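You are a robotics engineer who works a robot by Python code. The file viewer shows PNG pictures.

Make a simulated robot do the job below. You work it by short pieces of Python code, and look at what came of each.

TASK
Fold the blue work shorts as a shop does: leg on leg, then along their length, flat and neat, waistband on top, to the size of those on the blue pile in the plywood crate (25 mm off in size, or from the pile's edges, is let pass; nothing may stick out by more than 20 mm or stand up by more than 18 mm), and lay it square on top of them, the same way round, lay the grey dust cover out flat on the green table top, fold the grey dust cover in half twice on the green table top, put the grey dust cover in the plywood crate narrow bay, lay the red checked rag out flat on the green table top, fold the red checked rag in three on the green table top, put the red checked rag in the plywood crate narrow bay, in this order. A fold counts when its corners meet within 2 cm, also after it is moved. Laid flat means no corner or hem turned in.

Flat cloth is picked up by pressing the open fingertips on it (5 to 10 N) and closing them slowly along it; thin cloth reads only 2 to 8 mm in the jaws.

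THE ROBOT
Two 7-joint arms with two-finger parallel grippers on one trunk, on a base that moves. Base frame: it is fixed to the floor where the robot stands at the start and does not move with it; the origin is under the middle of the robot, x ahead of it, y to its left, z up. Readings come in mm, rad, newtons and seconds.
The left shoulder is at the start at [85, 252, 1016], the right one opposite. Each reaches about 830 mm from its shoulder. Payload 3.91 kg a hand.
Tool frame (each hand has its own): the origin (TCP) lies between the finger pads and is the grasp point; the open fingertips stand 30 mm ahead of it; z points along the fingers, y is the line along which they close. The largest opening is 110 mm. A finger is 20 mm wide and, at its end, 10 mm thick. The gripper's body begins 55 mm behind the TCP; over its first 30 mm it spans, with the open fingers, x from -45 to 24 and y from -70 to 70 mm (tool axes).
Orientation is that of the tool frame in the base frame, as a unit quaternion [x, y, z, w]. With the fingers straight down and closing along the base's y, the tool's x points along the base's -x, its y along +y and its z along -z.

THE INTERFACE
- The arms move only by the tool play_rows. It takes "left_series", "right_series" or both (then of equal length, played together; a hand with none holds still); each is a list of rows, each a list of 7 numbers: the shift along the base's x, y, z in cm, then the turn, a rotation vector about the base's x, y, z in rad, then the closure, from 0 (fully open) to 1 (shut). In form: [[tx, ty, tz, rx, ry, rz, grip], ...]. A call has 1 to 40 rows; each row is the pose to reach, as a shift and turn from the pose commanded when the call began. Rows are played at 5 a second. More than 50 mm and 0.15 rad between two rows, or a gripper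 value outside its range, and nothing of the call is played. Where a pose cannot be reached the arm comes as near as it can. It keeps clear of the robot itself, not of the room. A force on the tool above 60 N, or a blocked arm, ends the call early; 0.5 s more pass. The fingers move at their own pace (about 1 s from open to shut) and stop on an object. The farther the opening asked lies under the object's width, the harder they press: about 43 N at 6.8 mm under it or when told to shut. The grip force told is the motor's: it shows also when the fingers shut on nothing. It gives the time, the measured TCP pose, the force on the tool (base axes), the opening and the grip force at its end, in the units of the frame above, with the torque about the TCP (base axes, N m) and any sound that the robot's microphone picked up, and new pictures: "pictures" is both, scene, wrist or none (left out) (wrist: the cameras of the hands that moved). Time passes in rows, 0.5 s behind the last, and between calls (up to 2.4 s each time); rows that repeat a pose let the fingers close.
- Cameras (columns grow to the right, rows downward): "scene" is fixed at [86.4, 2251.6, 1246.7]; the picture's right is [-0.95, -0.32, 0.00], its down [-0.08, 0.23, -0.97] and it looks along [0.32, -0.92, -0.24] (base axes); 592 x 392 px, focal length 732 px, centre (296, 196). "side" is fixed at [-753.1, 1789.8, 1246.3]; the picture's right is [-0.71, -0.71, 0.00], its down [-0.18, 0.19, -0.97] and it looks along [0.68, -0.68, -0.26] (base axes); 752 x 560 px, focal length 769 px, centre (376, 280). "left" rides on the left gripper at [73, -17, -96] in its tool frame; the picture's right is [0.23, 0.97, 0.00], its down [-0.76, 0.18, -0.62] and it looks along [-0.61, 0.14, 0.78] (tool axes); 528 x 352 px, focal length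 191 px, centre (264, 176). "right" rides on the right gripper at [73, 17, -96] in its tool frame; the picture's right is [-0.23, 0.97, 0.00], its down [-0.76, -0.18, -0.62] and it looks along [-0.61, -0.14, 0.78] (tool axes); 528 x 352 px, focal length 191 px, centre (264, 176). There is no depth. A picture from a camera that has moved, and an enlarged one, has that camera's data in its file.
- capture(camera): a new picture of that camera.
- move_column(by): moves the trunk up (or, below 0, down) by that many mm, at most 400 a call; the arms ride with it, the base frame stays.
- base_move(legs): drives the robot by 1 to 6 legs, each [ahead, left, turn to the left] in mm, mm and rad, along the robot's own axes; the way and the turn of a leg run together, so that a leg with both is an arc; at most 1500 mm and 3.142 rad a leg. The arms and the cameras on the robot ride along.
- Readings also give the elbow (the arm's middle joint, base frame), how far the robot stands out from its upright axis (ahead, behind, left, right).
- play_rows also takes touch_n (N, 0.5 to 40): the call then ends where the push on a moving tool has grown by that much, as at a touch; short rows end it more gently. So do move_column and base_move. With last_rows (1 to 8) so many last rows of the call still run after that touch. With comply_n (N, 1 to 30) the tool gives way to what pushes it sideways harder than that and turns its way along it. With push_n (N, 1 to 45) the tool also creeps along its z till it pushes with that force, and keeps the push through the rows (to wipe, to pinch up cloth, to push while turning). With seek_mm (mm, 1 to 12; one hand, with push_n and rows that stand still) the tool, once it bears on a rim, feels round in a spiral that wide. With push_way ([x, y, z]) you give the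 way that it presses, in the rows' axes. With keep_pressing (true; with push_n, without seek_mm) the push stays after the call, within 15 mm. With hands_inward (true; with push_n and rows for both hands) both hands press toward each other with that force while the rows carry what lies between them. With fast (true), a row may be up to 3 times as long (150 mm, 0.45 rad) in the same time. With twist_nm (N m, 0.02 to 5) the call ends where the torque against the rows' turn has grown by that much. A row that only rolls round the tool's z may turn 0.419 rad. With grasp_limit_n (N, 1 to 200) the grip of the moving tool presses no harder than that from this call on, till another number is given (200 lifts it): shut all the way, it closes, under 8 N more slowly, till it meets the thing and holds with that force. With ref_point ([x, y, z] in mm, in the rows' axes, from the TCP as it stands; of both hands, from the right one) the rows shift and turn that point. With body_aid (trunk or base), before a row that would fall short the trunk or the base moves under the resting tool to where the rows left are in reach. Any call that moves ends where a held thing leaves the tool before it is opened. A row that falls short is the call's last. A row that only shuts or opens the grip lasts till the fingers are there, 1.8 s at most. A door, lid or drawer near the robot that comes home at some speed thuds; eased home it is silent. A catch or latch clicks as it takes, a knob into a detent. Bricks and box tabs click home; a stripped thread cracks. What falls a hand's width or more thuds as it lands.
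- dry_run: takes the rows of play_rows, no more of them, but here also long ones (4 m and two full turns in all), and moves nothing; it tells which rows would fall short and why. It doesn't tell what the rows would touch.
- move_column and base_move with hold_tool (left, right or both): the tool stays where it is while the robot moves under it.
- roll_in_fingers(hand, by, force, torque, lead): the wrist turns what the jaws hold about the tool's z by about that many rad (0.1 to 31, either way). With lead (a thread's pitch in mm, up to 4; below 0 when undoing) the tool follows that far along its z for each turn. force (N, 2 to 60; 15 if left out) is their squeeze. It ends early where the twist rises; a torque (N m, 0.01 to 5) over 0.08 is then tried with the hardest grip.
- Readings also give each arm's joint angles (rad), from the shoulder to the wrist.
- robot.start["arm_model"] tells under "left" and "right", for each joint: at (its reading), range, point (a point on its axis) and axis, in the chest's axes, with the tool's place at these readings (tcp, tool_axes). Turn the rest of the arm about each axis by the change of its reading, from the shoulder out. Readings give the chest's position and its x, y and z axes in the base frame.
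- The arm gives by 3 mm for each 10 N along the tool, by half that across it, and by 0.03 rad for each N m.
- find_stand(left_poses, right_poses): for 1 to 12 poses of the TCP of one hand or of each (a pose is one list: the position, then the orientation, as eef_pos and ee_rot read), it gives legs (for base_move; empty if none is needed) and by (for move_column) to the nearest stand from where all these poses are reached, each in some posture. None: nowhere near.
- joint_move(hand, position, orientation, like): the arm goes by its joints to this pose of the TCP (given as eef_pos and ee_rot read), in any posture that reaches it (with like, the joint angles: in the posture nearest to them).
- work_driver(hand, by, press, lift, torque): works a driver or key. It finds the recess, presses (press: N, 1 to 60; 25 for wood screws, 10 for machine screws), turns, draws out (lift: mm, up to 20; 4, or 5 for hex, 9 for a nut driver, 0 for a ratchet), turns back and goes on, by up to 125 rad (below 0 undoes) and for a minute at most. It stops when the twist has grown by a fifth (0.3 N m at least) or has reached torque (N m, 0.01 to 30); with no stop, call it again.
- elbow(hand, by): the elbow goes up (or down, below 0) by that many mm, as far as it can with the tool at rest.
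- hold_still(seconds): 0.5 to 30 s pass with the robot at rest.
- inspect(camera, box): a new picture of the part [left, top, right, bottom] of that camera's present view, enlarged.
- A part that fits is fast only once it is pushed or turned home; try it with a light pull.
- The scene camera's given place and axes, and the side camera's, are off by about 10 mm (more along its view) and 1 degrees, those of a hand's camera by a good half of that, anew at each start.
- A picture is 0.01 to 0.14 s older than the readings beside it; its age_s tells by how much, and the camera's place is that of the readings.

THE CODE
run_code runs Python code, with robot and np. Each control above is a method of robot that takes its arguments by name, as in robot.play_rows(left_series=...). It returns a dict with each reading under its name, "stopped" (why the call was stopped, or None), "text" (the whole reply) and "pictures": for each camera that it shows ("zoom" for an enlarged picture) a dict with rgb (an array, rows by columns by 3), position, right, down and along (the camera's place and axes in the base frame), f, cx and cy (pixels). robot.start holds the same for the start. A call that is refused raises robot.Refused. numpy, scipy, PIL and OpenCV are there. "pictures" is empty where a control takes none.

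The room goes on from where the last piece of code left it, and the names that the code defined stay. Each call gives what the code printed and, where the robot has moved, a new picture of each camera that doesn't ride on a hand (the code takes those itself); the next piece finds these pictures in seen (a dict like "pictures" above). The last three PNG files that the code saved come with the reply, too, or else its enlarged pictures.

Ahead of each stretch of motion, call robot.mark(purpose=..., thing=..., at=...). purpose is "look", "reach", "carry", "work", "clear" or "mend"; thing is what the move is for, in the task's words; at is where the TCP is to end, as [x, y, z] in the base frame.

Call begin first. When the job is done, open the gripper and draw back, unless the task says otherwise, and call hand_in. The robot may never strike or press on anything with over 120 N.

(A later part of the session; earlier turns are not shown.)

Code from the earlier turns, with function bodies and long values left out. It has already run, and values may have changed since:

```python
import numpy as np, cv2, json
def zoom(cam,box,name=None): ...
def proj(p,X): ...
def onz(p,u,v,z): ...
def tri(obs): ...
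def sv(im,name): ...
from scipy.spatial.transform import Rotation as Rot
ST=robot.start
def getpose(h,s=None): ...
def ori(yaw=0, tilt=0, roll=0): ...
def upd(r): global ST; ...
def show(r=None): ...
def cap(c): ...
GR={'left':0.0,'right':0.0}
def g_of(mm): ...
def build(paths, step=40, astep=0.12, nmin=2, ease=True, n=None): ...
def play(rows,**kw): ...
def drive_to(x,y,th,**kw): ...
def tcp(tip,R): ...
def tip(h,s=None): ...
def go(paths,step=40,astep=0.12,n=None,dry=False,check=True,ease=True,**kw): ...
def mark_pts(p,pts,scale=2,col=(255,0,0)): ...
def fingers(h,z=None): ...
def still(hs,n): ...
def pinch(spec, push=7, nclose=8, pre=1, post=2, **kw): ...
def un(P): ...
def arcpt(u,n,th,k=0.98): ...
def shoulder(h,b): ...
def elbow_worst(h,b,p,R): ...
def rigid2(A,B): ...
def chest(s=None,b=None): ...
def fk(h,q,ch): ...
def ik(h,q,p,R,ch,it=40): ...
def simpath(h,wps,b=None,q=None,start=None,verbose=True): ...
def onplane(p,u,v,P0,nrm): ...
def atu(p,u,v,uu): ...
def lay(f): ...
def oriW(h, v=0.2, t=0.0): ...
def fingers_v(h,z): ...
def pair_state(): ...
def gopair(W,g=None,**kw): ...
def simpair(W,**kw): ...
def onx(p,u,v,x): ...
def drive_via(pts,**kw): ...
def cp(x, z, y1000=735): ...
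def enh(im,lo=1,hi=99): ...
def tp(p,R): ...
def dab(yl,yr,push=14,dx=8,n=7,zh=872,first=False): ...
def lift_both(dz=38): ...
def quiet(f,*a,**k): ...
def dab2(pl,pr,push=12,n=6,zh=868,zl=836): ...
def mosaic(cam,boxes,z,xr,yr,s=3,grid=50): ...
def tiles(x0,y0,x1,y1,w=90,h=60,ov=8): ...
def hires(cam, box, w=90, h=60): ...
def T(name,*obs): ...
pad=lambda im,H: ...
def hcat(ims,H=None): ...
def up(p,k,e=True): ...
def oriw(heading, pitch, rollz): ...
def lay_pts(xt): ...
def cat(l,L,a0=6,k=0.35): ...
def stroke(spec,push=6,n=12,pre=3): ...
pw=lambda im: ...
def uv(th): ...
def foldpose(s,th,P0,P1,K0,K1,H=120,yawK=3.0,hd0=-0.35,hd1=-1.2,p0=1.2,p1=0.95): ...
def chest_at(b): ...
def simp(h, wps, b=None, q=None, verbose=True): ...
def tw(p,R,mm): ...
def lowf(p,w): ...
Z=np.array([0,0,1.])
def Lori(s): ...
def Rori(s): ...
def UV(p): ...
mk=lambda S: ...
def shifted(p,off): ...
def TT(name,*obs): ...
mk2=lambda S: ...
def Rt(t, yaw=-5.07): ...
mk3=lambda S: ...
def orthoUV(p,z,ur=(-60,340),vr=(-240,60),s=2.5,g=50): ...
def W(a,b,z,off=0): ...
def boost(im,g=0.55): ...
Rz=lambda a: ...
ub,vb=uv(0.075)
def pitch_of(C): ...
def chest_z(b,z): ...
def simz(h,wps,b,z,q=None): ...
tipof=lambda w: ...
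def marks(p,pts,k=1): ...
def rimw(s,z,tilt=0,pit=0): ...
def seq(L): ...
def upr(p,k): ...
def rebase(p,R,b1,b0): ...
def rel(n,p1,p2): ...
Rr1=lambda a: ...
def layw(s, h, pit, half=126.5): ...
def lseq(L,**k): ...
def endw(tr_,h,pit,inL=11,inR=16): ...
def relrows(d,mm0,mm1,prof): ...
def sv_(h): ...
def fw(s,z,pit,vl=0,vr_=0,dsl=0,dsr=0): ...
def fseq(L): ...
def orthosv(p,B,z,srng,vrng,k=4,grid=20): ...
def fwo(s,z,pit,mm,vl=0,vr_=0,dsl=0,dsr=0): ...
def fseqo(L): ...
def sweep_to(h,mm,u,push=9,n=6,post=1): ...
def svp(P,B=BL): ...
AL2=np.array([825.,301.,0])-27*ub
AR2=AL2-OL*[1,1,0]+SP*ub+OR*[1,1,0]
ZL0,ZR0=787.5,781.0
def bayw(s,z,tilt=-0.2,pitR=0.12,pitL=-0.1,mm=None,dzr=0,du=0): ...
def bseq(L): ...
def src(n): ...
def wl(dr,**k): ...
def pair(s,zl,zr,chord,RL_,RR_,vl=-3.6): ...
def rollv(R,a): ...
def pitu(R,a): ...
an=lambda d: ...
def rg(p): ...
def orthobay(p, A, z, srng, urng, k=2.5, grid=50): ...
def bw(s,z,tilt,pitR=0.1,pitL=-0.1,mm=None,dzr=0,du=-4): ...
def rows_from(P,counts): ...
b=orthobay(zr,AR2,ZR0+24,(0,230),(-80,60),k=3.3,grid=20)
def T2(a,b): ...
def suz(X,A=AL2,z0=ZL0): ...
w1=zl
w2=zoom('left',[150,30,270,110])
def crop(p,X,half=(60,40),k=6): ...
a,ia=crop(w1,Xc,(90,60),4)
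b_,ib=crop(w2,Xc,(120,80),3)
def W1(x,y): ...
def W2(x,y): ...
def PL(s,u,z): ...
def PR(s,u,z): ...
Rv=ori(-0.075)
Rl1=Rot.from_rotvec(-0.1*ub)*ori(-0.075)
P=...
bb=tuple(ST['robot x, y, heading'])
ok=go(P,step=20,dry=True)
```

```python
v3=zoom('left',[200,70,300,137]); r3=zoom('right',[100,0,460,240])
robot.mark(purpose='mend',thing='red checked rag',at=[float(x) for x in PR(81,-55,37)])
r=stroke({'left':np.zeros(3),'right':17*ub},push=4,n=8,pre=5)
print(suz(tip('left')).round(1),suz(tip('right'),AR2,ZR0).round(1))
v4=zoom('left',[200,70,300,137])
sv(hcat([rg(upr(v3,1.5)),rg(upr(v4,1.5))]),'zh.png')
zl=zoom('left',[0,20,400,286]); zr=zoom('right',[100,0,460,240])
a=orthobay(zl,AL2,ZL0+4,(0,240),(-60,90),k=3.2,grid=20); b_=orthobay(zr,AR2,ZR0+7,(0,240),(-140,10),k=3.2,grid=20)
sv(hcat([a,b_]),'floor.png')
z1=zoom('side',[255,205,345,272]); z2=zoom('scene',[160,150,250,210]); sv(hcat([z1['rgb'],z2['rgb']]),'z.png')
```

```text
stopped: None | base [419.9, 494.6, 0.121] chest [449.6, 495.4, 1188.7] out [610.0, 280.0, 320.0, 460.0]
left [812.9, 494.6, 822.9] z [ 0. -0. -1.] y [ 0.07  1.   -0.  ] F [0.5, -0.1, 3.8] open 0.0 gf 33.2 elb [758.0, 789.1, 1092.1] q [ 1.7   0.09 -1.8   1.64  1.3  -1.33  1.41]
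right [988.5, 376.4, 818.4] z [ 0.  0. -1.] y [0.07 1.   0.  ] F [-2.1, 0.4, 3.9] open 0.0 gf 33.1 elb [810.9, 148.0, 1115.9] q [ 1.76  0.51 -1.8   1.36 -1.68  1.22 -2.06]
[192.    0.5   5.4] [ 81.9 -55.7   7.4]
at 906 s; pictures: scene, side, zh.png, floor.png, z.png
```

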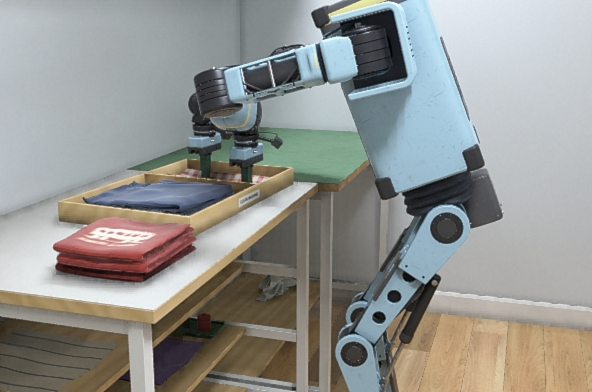

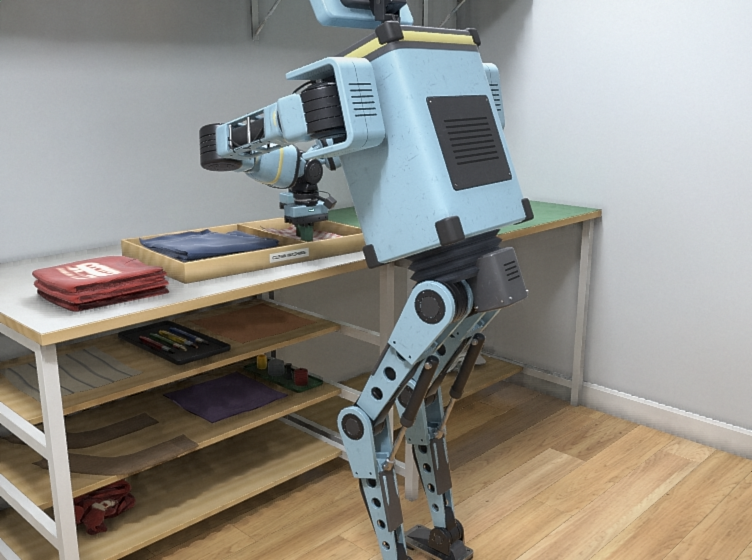

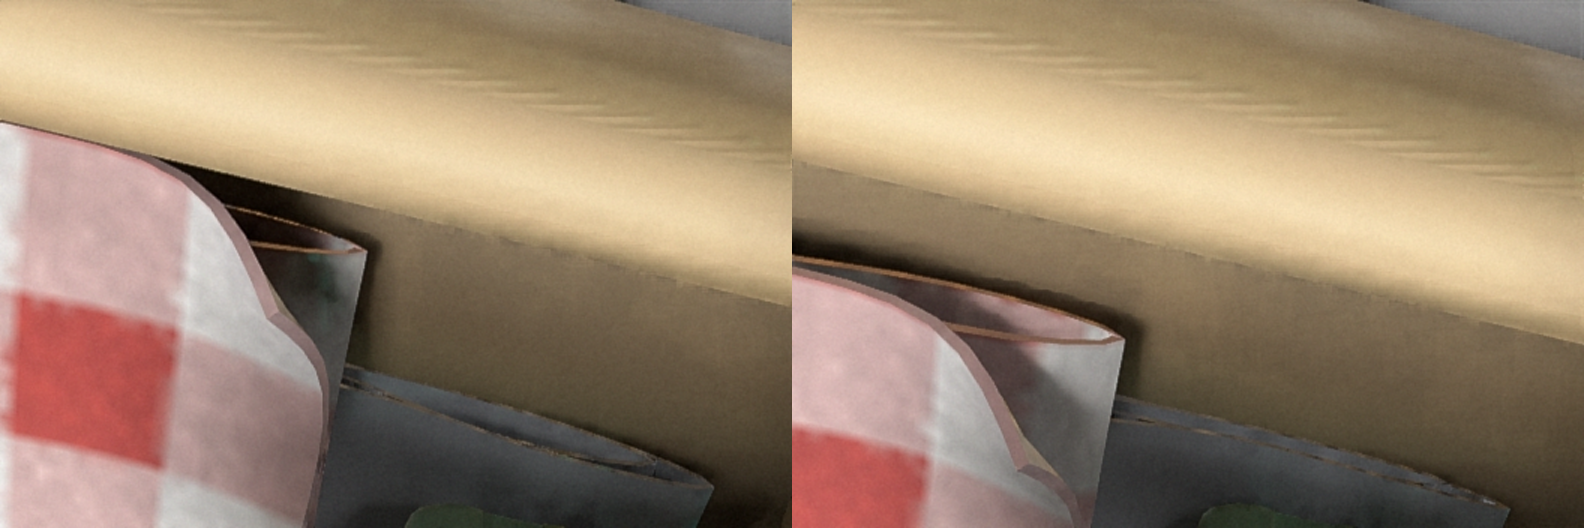

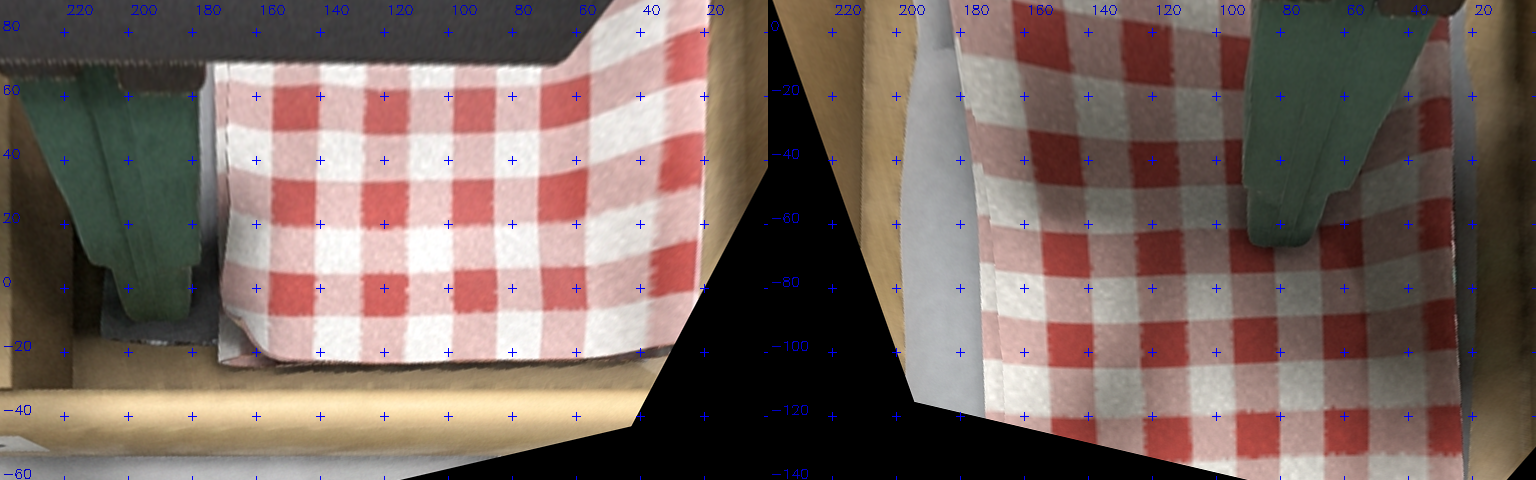

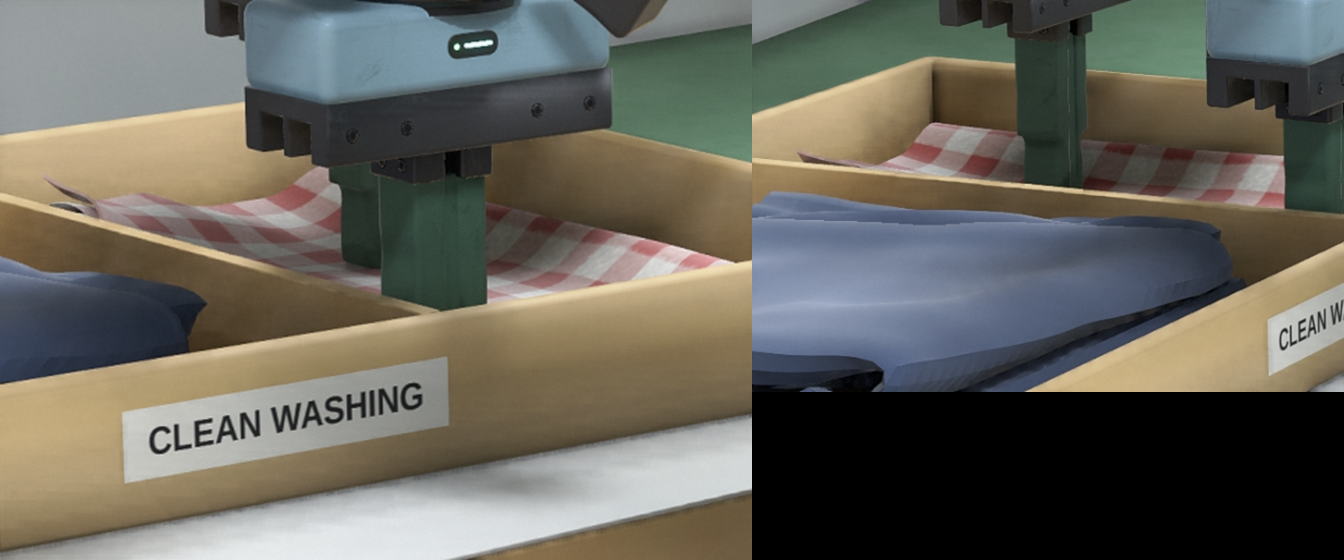

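```python
robot.mark(purpose='mend',thing='red checked rag',at=[float(x) for x in PR(81,-45,37)])
r=stroke({'left':np.zeros(3),'right':10*ub},push=4,n=6,pre=1)
print(suz(tip('left')).round(1),suz(tip('right'),AR2,ZR0).round(1))
v5=zoom('left',[200,85,300,152])
sv(rg(upr(v5,2)),'zh.png')
zl=zoom('left',[0,20,400,286]); zr=zoom('right',[100,0,460,240])
a=orthobay(zl,AL2,ZL0+4,(0,240),(-60,90),k=3.2,grid=20); b_=orthobay(zr,AR2,ZR0+7,(0,240),(-140,10),k=3.2,grid=20)
sv(hcat([a,b_]),'floor.png')
z1=zoom('side',[250,205,320,257]); z2=zoom('scene',[160,150,250,210]); sv(hcat([z1['rgb'],z2['rgb']]),'z.png')
```

```text
stopped: None | base [419.9, 494.6, 0.121] chest [449.6, 495.3, 1188.7] out [620.0, 280.0, 320.0, 460.0]
left [813.0, 494.5, 822.9] z [ 0. -0. -1.] y [ 0.07  1.   -0.  ] F [0.5, -0.1, 3.8] open 0.0 gf 33.7 elb [758.0, 789.1, 1092.1] q [ 1.7   0.09 -1.8   1.64  1.3  -1.33  1.41]
right [998.1, 375.4, 818.2] z [ 0.  0. -1.] y [0.07 1.   0.  ] F [-2.4, 0.0, 4.3] open 0.0 gf 33.3 elb [813.0, 152.9, 1113.9] q [ 1.76  0.49 -1.79  1.31 -1.66  1.23 -2.09]
[191.9   0.7   5.4] [ 81.6 -46.    7.2]
at 908 s; pictures: scene, side, zh.png, floor.png, z.png
```

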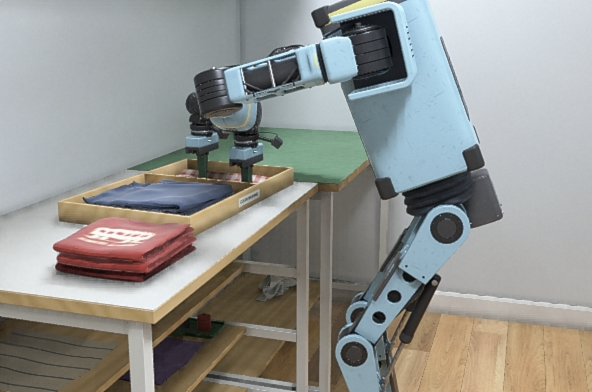

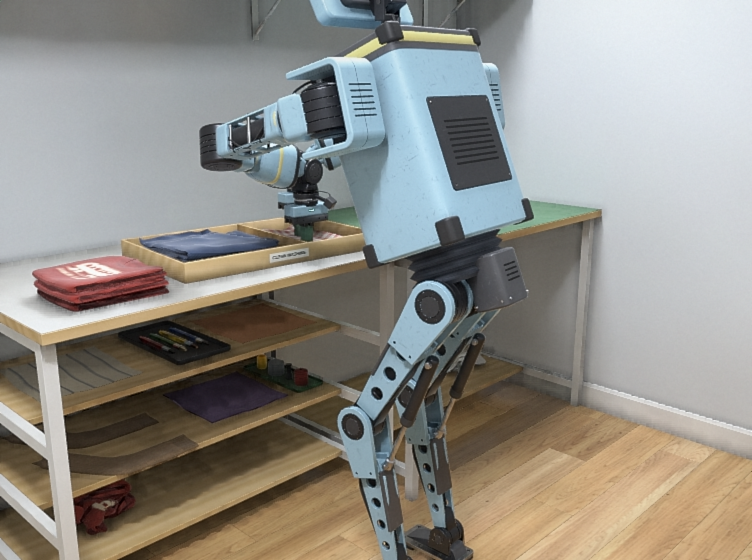

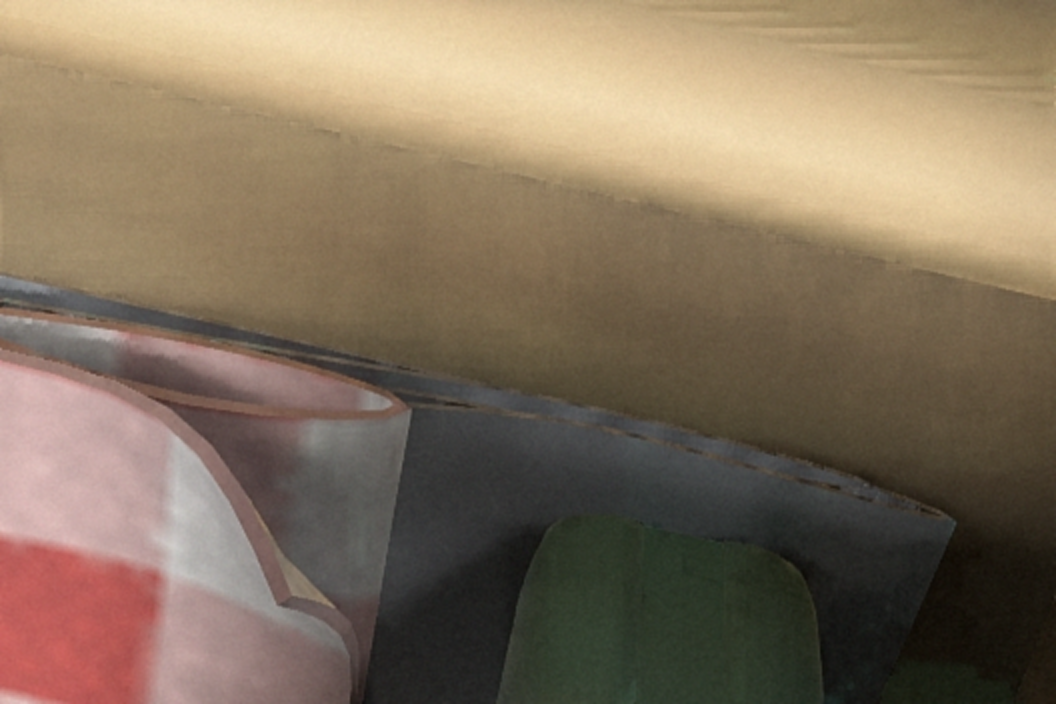

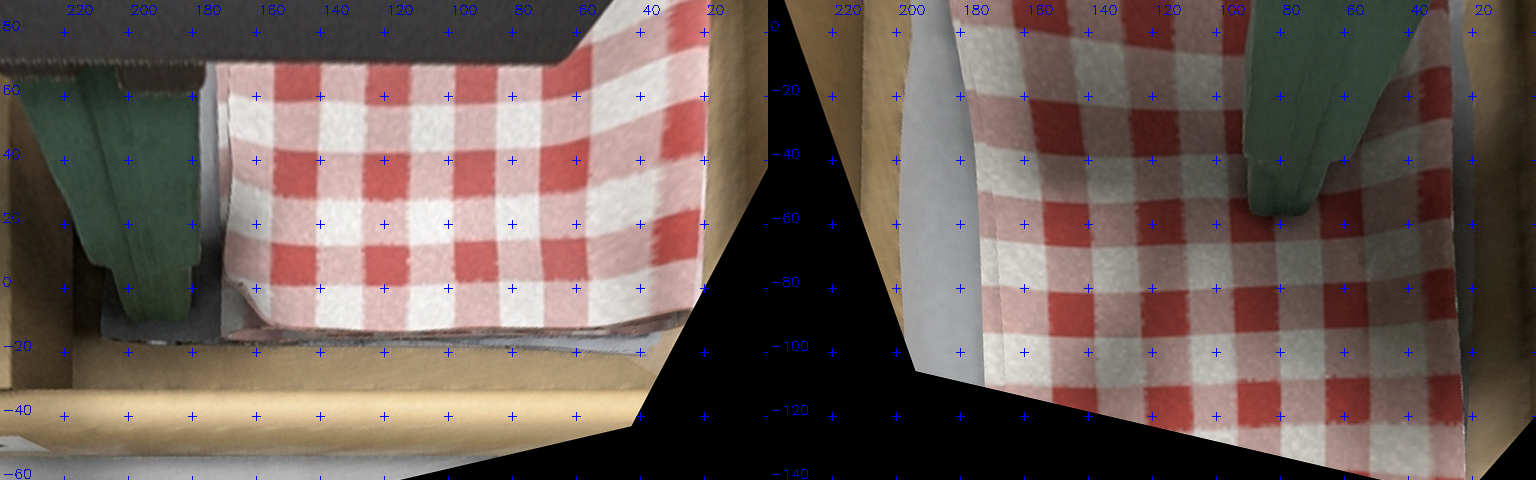

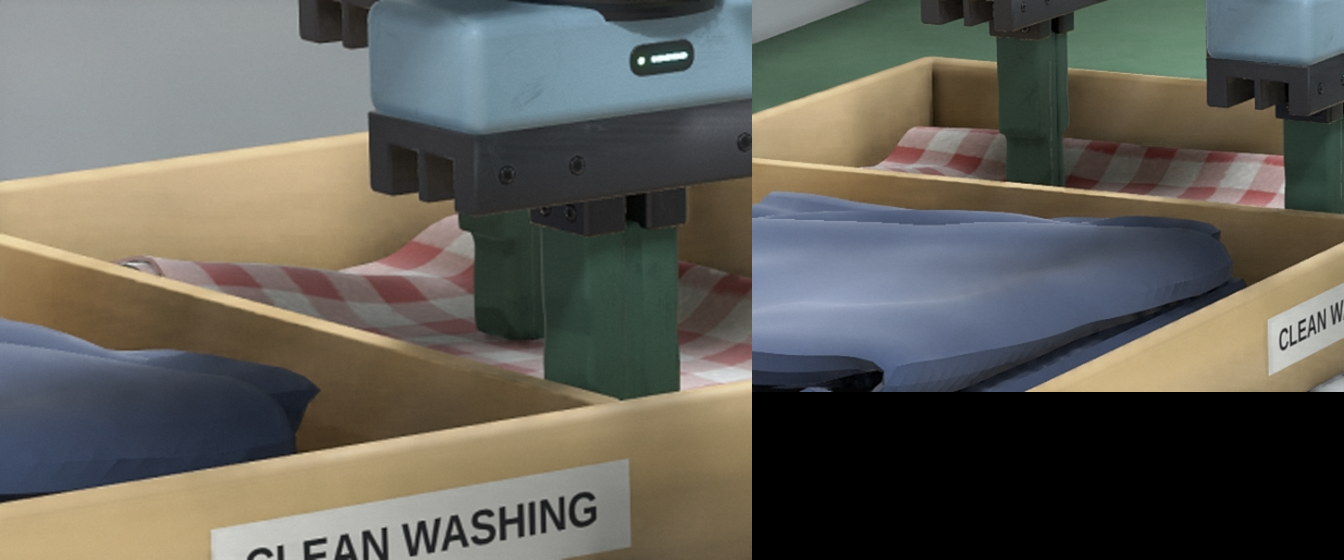

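```python
v5=zoom('left',[200,85,300,152])
nd=(vb-ub)/np.sqrt(2); dd=(vb+ub)/np.sqrt(2)
psi=np.arctan2(-nd[0],nd[1]); RP=ori(psi); print(psi,RP.apply([0,1,0]).round(3),nd.round(3))
P={'left':[tp(PL(192,0.5,24),Rv),tw(PL(182,0,48),ori(0.15),6),tw(PL(153,2.5,48),RP,26)],
   'right':[tp(PR(82,-46,28),Rv),tw(PR(95,-35,75),Rv,15),tw(PR(130,-5,125),Rot.from_rotvec(-0.08*vb)*Rv,110)]}
for h in P: print(h,simz(h,[tipof(w) for w in P[h]],bb,1189)[:3])
ok=go(P,step=22,dry=True)
if ok:
    robot.mark(purpose='mend',thing='red checked rag',at=[float(x) for x in P['left'][-1][0]])
    r=go(P,step=22)
    pl=cap('left'); pr=cap('right')
    sv(hcat([rg(upr(pl,1.5)),rg(upr(pr,1.5))]),'hands.png')
    u,v=proj(pl,PL(166,-10,12)); v6=zoom('left',[int(u-40),int(v-27),int(u+40),int(v+26)])
    sv(hcat([rg(upr(v5,1.5)),rg(upr(v6,1.5))]),'zh.png')
    zl=zoom('left',[0,20,400,286]); zr=zoom('right',[150,50,370,197])
    a=orthobay(zl,AL2,ZL0+4,(0,240),(-60,90),k=3.2,grid=20); b_=orthobay(zr,AR2,ZR0+16,(0,240),(-80,70),k=3.2,grid=20)
    sv(hcat([a,b_]),'floor.png')
```

```text
0.7103981633974483 [-0.652  0.758  0.   ] [-0.652  0.758  0.   ]
left (np.float64(0.39245356029574674), np.int64(2), np.float64(0.09668420639887938))
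right (np.float64(0.6306974506841421), np.int64(6), np.float64(0.05419849309688121))
DRY 10 every row is in reach
stopped: None | base [419.9, 494.6, 0.121] chest [449.8, 495.1, 1190.1] out [660.0, 280.0, 310.0, 420.0]
left [811.7, 456.3, 863.7] z [-0.01  0.   -1.  ] y [-0.65  0.76  0.01] F [-0.5, -0.4, 0.2] open 26.3 gf 0.0 elb [760.0, 757.9, 1094.1] q [ 1.69  0.   -1.68  1.58  1.32 -1.46  2.2 ]
right [1041.2, 419.8, 934.6] z [ 0.08 -0.   -1.  ] y [0.08 1.   0.  ] F [-0.2, -0.3, 0.0] open 109.8 gf 0.1 elb [827.0, 188.9, 1169.1] q [ 1.92  0.39 -1.71  1.23 -1.61  1.38 -2.09]
at 910 s; pictures: scene, side, hands.png, zh.png, floor.png
```

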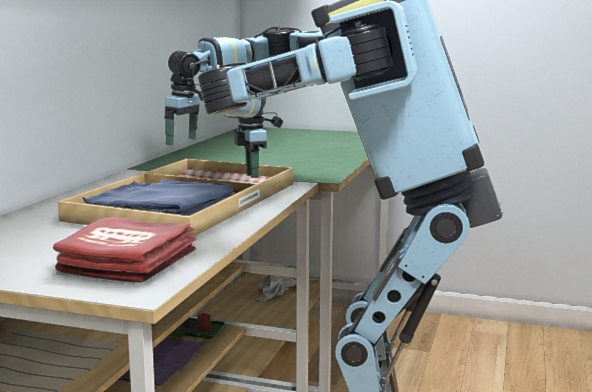

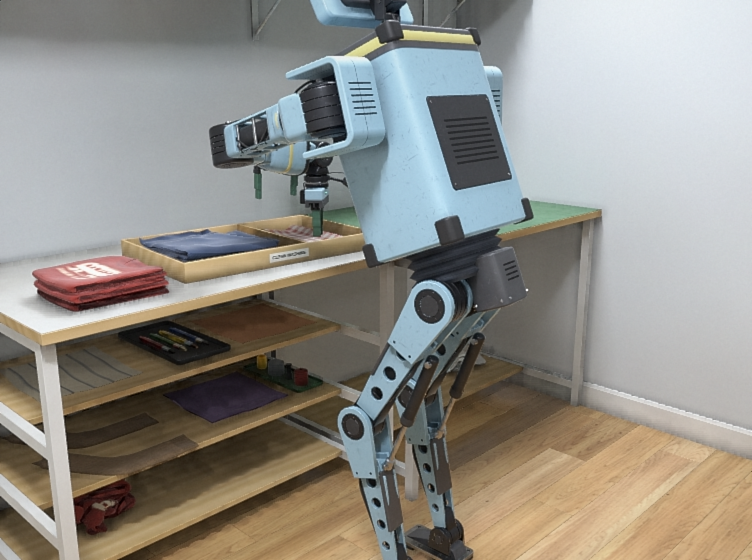

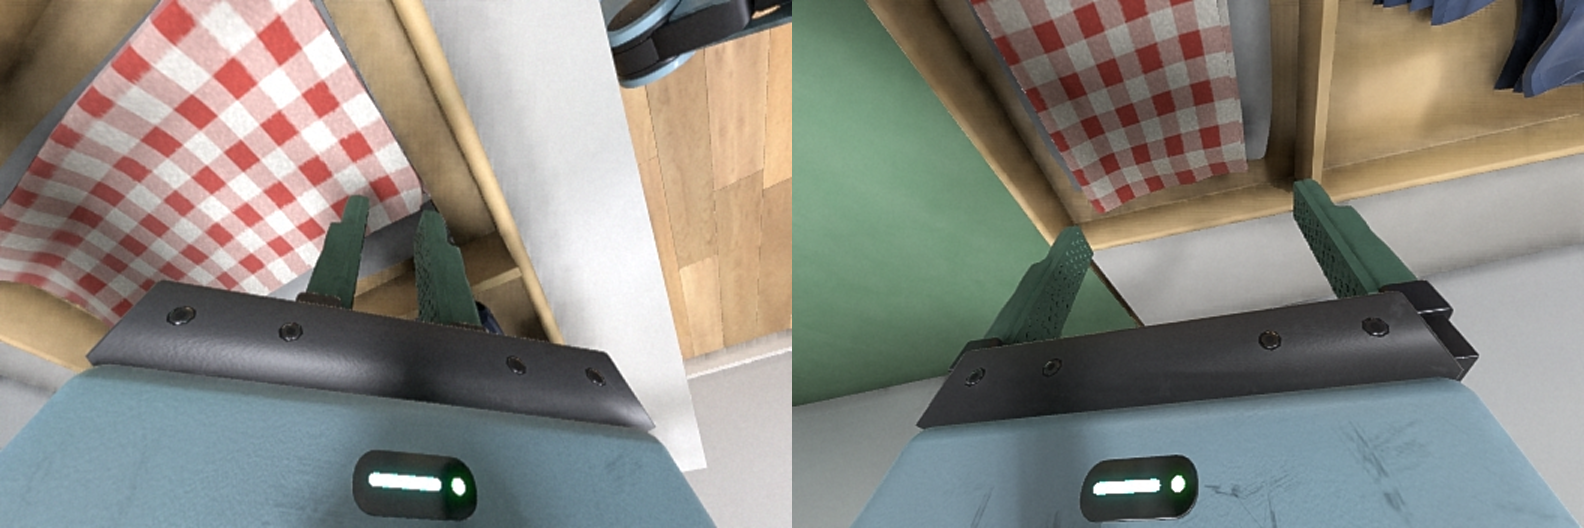

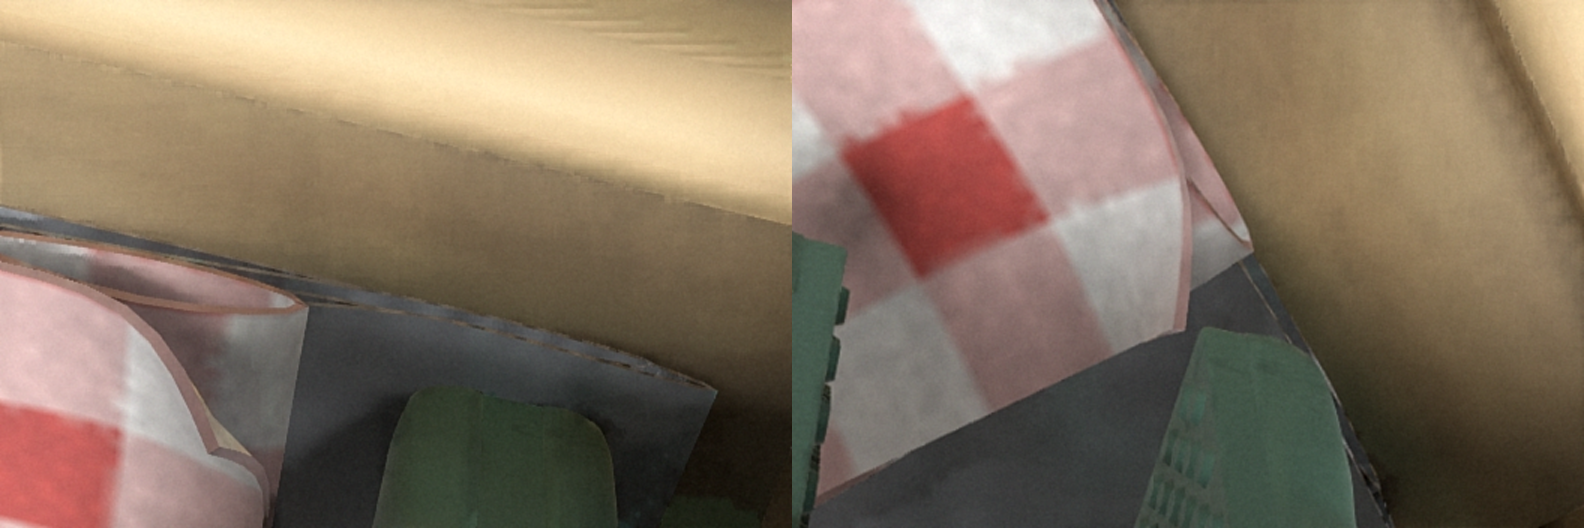

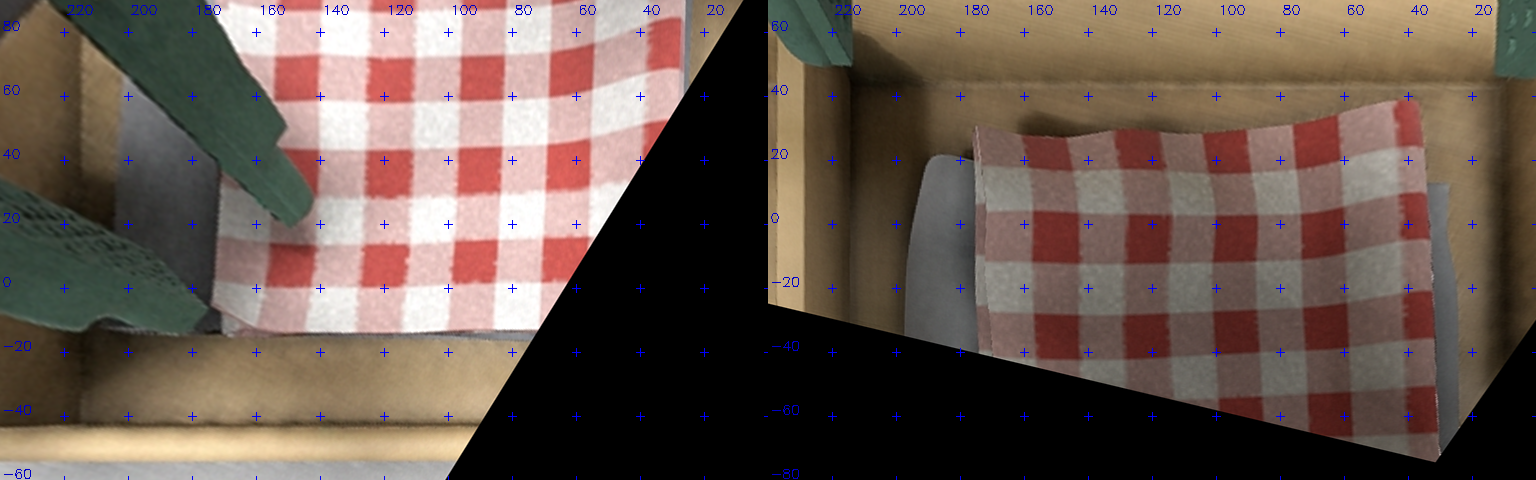

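```python
def T3(a,b_): return tri([(v5,a[0]/1.5,a[1]/1.5),(v6,(b_[0]-792)/1.5,b_[1]/1.5)])
X={}
for k,(a,b_) in {'corner':((214,451),(1180,331)),'crease end':((307,307),(1252,249)),'check A':((120,428),(1049,217)),'edge near':((128,320),(1180,177)),'inner edge':((232,311),(1195,222))}.items():
    o=T3(a,b_); X[k]=np.array(o[0]); print(k,suz(X[k]).round(1),o[1])
print('dist',np.linalg.norm(X['corner']-X['crease end']), suz(tip('left')).round(1))
u,v=proj(pr,PR(174,26,16)); f1=zoom('right',[int(u-30),int(v-24),int(u+30),int(v+16)])
u,v=proj(pr,PR(40,30,20)); f2=zoom('right',[int(u-30),int(v-24),int(u+30),int(v+16)])
sv(hcat([rg(upr(f1,1.5)),rg(upr(f2,1.5))]),'far.png')
print(proj(pl,PL(30,-22,5)))
f3=zoom('left',[150,0,300,100]); sv(rg(upr(f3,1.5)),'nr.png')
```

```text
corner [166.   -7.7  20.1] [0.3, 0.3]
crease end [170.8 -14.4   2.9] [0.0, 0.0]
check A [156.   -0.4   6.5] [0.1, 0.1]
edge near [156.8 -13.6  11.6] [0.3, 0.3]
inner edge [164.8 -11.9   3.2] [0.8, 0.8]
dist 19.068822721919688 [153.9   1.8  46.2]
[181.039 -75.818]
at 910 s; pictures: far.png, nr.png
```

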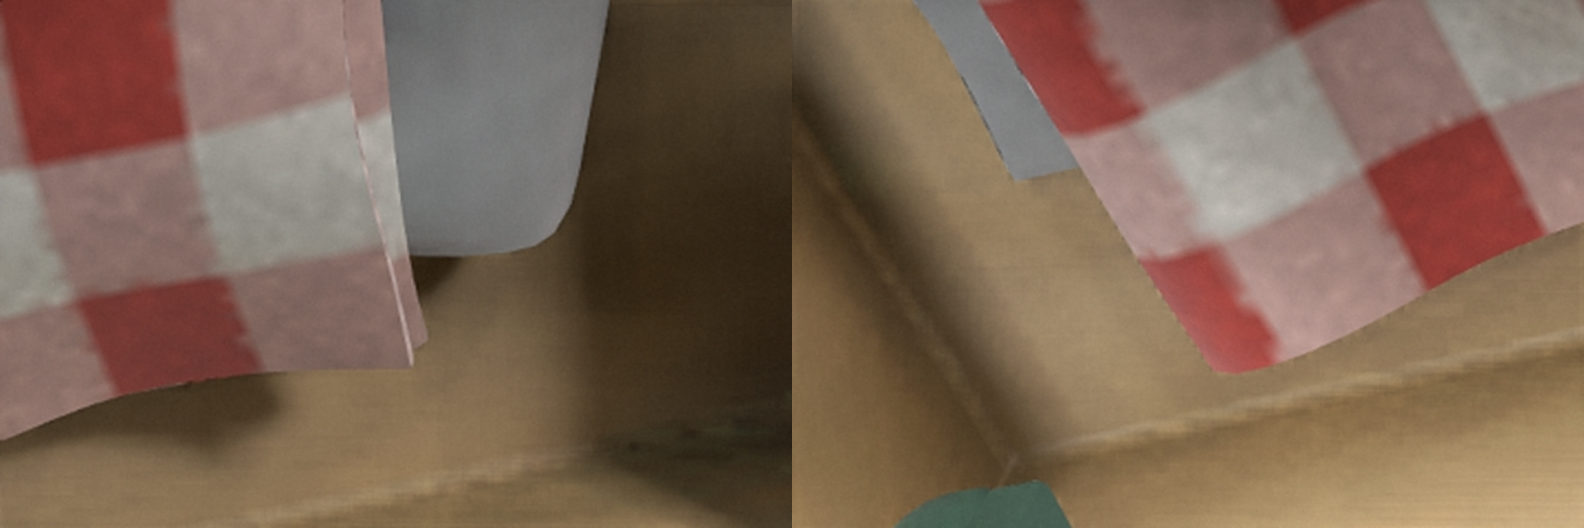

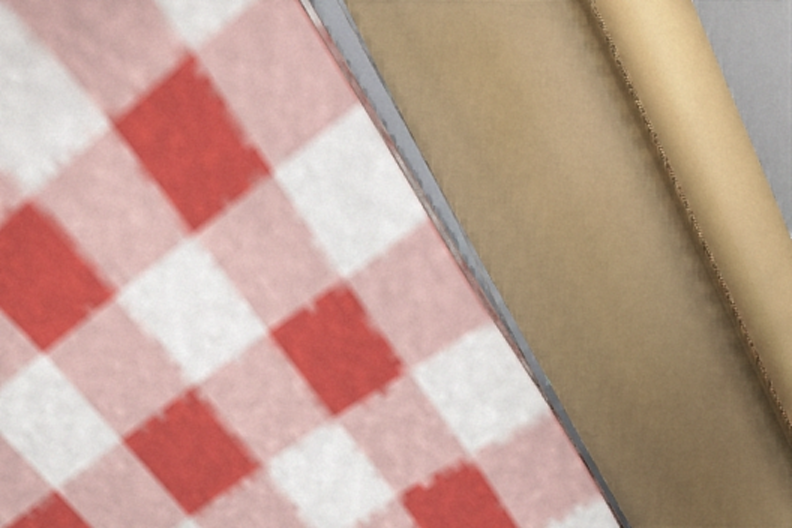

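```python
T0=PL(171,-14.3,0)
RP2=Rot.from_rotvec(-0.008*np.cross(nd,Z))*RP
print('B lower by', -36*RP2.apply([0,1,0])[2], 'now', -36*getpose('left')[1].apply([0,1,0])[2])
def PD(x,z,y=0.8): return T0+x*nd+y*dd+z*Z
W=[tw(PD(-26,30),RP2,26),tw(PD(-25.7,23.5),RP2,26),tw(PD(-22.4,19.5),RP2,26),tw(PD(-19.7,15),RP2,26),tw(PD(-18.2,11.5),RP2,26)]
rows=rows_from({'left':W},[2,1,2,2,2])
print(robot.dry_run(**rows)['text'])
robot.mark(purpose='mend',thing='red checked rag',at=[float(x) for x in W[-1][0]])
r=play(rows); show()
d=tip('left')-T0; print('x,y,z',round(d@nd,1),round(d@dd,1),round(d[2],1),'B lower by', -36*getpose('left')[1].apply([0,1,0])[2])
v7=zoom('left',[205,95,325,175]); sv(rg(upr(v7,2)),'zh.png')
```

```text
B lower by 0.28799692800983046 now -0.2600978843669735
every row is in reach
stopped: None | base [419.9, 494.6, 0.121] chest [449.8, 495.1, 1190.0] out [660.0, 280.0, 310.0, 420.0]
left [809.3, 462.0, 828.7] z [ 0.01 -0.01 -1.  ] y [-0.65  0.76 -0.02] F [0.1, -0.3, 0.2] open 26.3 gf 0.1 elb [755.1, 761.9, 1078.9] q [ 1.65  0.02 -1.74  1.58  1.25 -1.39  2.2 ]
right [1041.2, 419.9, 934.5] z [ 0.08 -0.   -1.  ] y [0.08 1.   0.  ] F [-0.2, -0.5, 0.1] open 109.8 gf 0.0 elb [827.0, 188.9, 1169.1] q [ 1.92  0.39 -1.71  1.23 -1.61  1.38 -2.09]
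x,y,z -18.3 1.4 11.2 B lower by 0.5474970378406485
at 912 s; pictures: scene, side, zh.png
```

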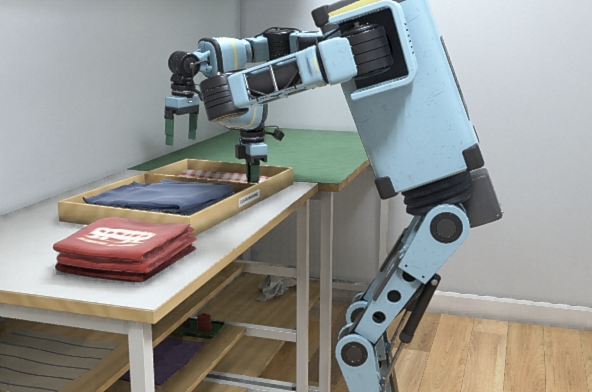

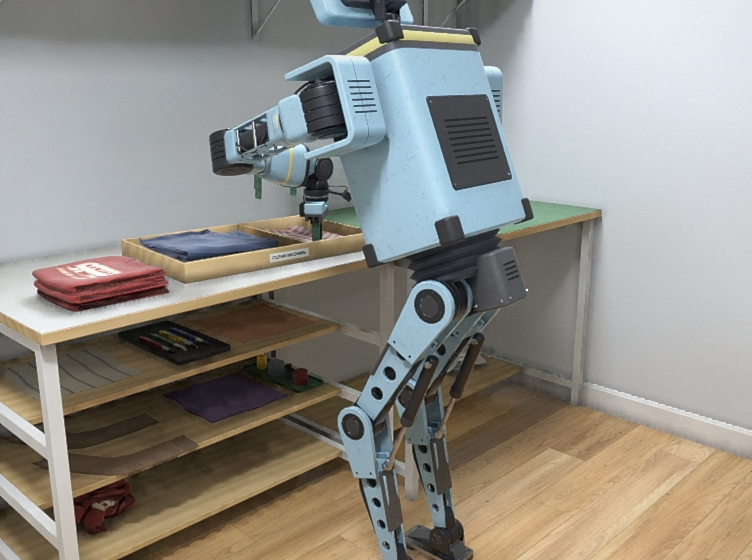

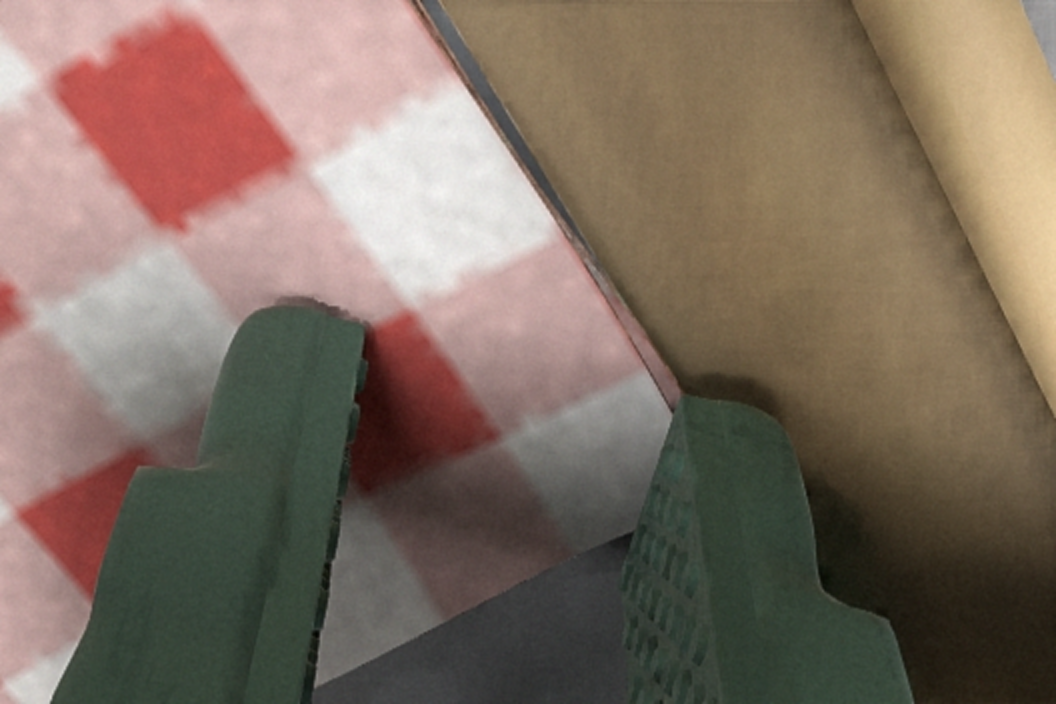

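```python
robot.mark(purpose='mend',thing='red checked rag',at=[float(x) for x in tcp(PD(-23,8),RP2)])
g0=GR['left']; g1=g_of(16); d=-nd*5.0
L=[[0,0,0,0,0,0,g0]]*4+[[*map(float,d*f/10),0,0,0,float(g0+(g1-g0)*f)] for f in np.arange(1,4)/3]
r=play({'left_series':L+[L[-1]]},push_n=7,push_way=[0,0,-1]); show()
d=tip('left')-T0; print('x,y,z',round(d@nd,1),round(d@dd,1),round(d[2],1), ST.get('left_torque'))
v8=zoom('left',[205,95,325,175]); sv(rg(upr(v8,2)),'zh.png')
pl=cap('left'); sv(rg(upr(pl,2)),'l.png')
```

```text
stopped: None | base [419.8, 494.7, 0.121] chest [449.3, 495.3, 1190.0] out [650.0, 280.0, 310.0, 420.0]
left [812.0, 457.8, 824.6] z [ 0.01 -0.01 -1.  ] y [-0.65  0.76 -0.02] F [-1.5, 0.6, 7.8] open 14.8 gf 0.9 elb [754.0, 758.2, 1076.0] q [ 1.64  0.   -1.74  1.55  1.25 -1.38  2.18]
right [1040.7, 420.1, 934.6] z [ 0.08 -0.   -1.  ] y [0.07 1.   0.  ] F [-0.2, -0.4, 0.0] open 109.8 gf 0.0 elb [827.0, 188.9, 1169.1] q [ 1.92  0.39 -1.71  1.23 -1.61  1.38 -2.09]
x,y,z -23.3 0.7 7.1 None
at 914 s; pictures: scene, side, zh.png, l.png
```

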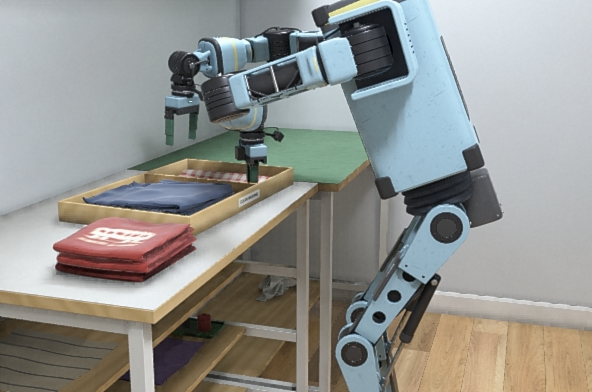

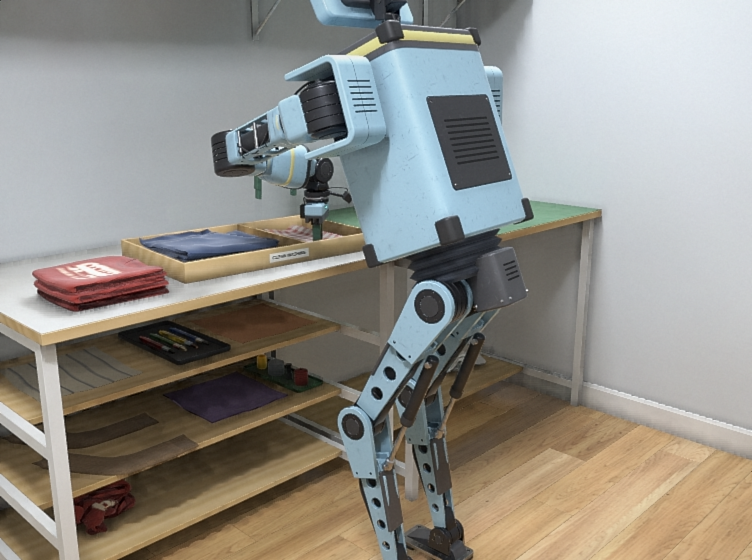

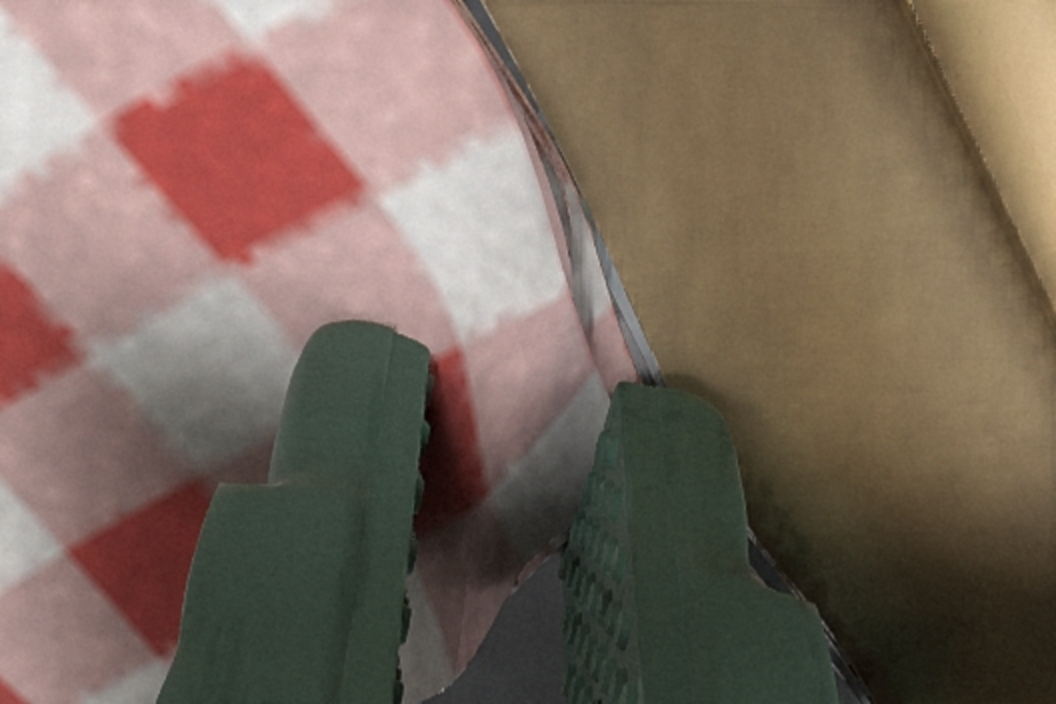

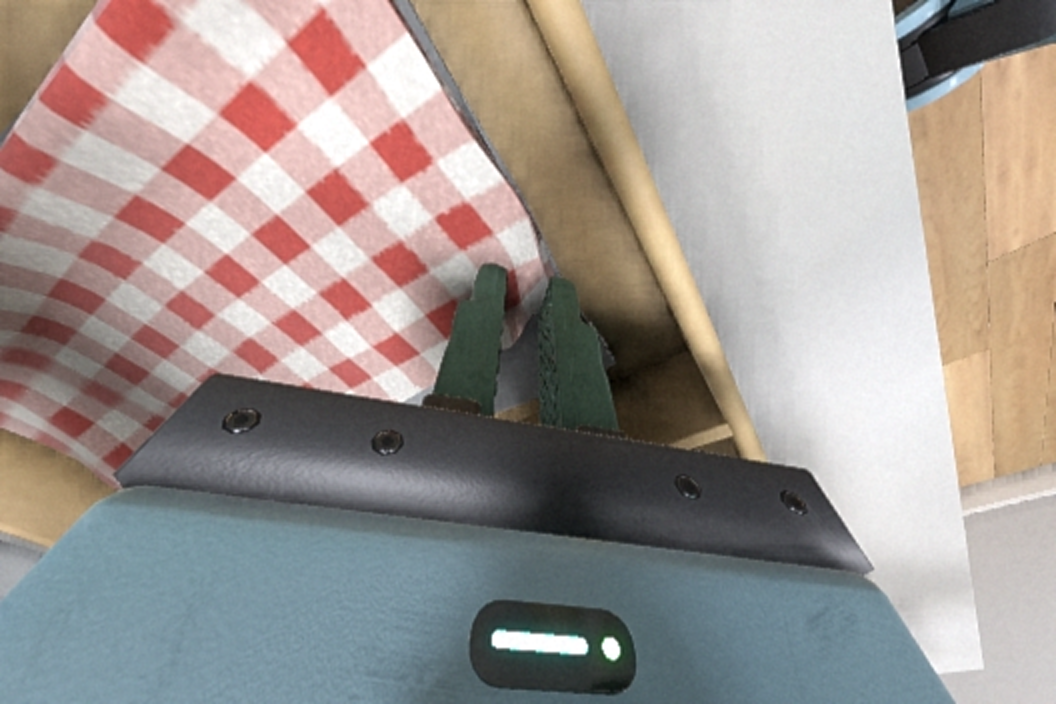

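```python
robot.mark(purpose='mend',thing='red checked rag',at=[float(x) for x in tcp(PD(-18,46),RP2)])
g0=GR['left']; g1=g_of(26); d=nd*5.0
L=[[*map(float,d*f/10),0,0,0,float(g0+(g1-g0)*f)] for f in np.arange(1,4)/3]
r=play({'left_series':L+[L[-1]]},push_n=6,push_way=[0,0,-1]); show()
v9=zoom('left',[205,95,325,175])
r=go({'left':[tw(PD(-17.5,20),RP2,26),tw(PD(-20,50),RP2,40)]},step=12)
pl=cap('left')
u,v=proj(pl,PL(166,-10,10)); v10=zoom('left',[int(u-40),int(v-30),int(u+40),int(v+23)])
sv(hcat([rg(upr(v9,1.5)),rg(upr(v10,1.5))]),'zh.png')
sv(rg(upr(pl,2)),'l.png')
```

```text
stopped: None | base [419.9, 494.6, 0.121] chest [449.7, 495.0, 1190.0] out [650.0, 280.0, 310.0, 420.0]
left [809.7, 460.7, 824.6] z [ 0.01 -0.02 -1.  ] y [-0.65  0.76 -0.02] F [0.7, -1.5, 5.2] open 25.9 gf 0.1 elb [754.1, 761.9, 1074.7] q [ 1.64  0.02 -1.74  1.57  1.24 -1.39  2.2 ]
right [1041.1, 419.7, 934.6] z [ 0.08 -0.   -1.  ] y [0.08 1.   0.  ] F [-0.1, -0.4, 0.0] open 109.8 gf 0.1 elb [827.0, 188.9, 1169.1] q [ 1.92  0.39 -1.71  1.23 -1.61  1.38 -2.09]
stopped: None | base [419.9, 494.6, 0.121] chest [449.8, 495.1, 1190.0] out [660.0, 280.0, 310.0, 420.0]
left [809.5, 460.8, 865.3] z [ 0.01 -0.   -1.  ] y [-0.65  0.76 -0.01] F [-0.3, -0.5, 0.6] open 40.0 gf 0.0 elb [760.0, 763.9, 1094.1] q [ 1.7   0.02 -1.68  1.62  1.3  -1.46  2.22]
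right [1041.2, 419.8, 934.6] z [ 0.08 -0.   -1.  ] y [0.08 1.   0.  ] F [-0.2, -0.4, -0.1] open 109.8 gf 0.0 elb [827.0, 188.9, 1169.1] q [ 1.92  0.39 -1.71  1.23 -1.61  1.38 -2.09]
at 916 s; pictures: scene, side, zh.png, l.png
```

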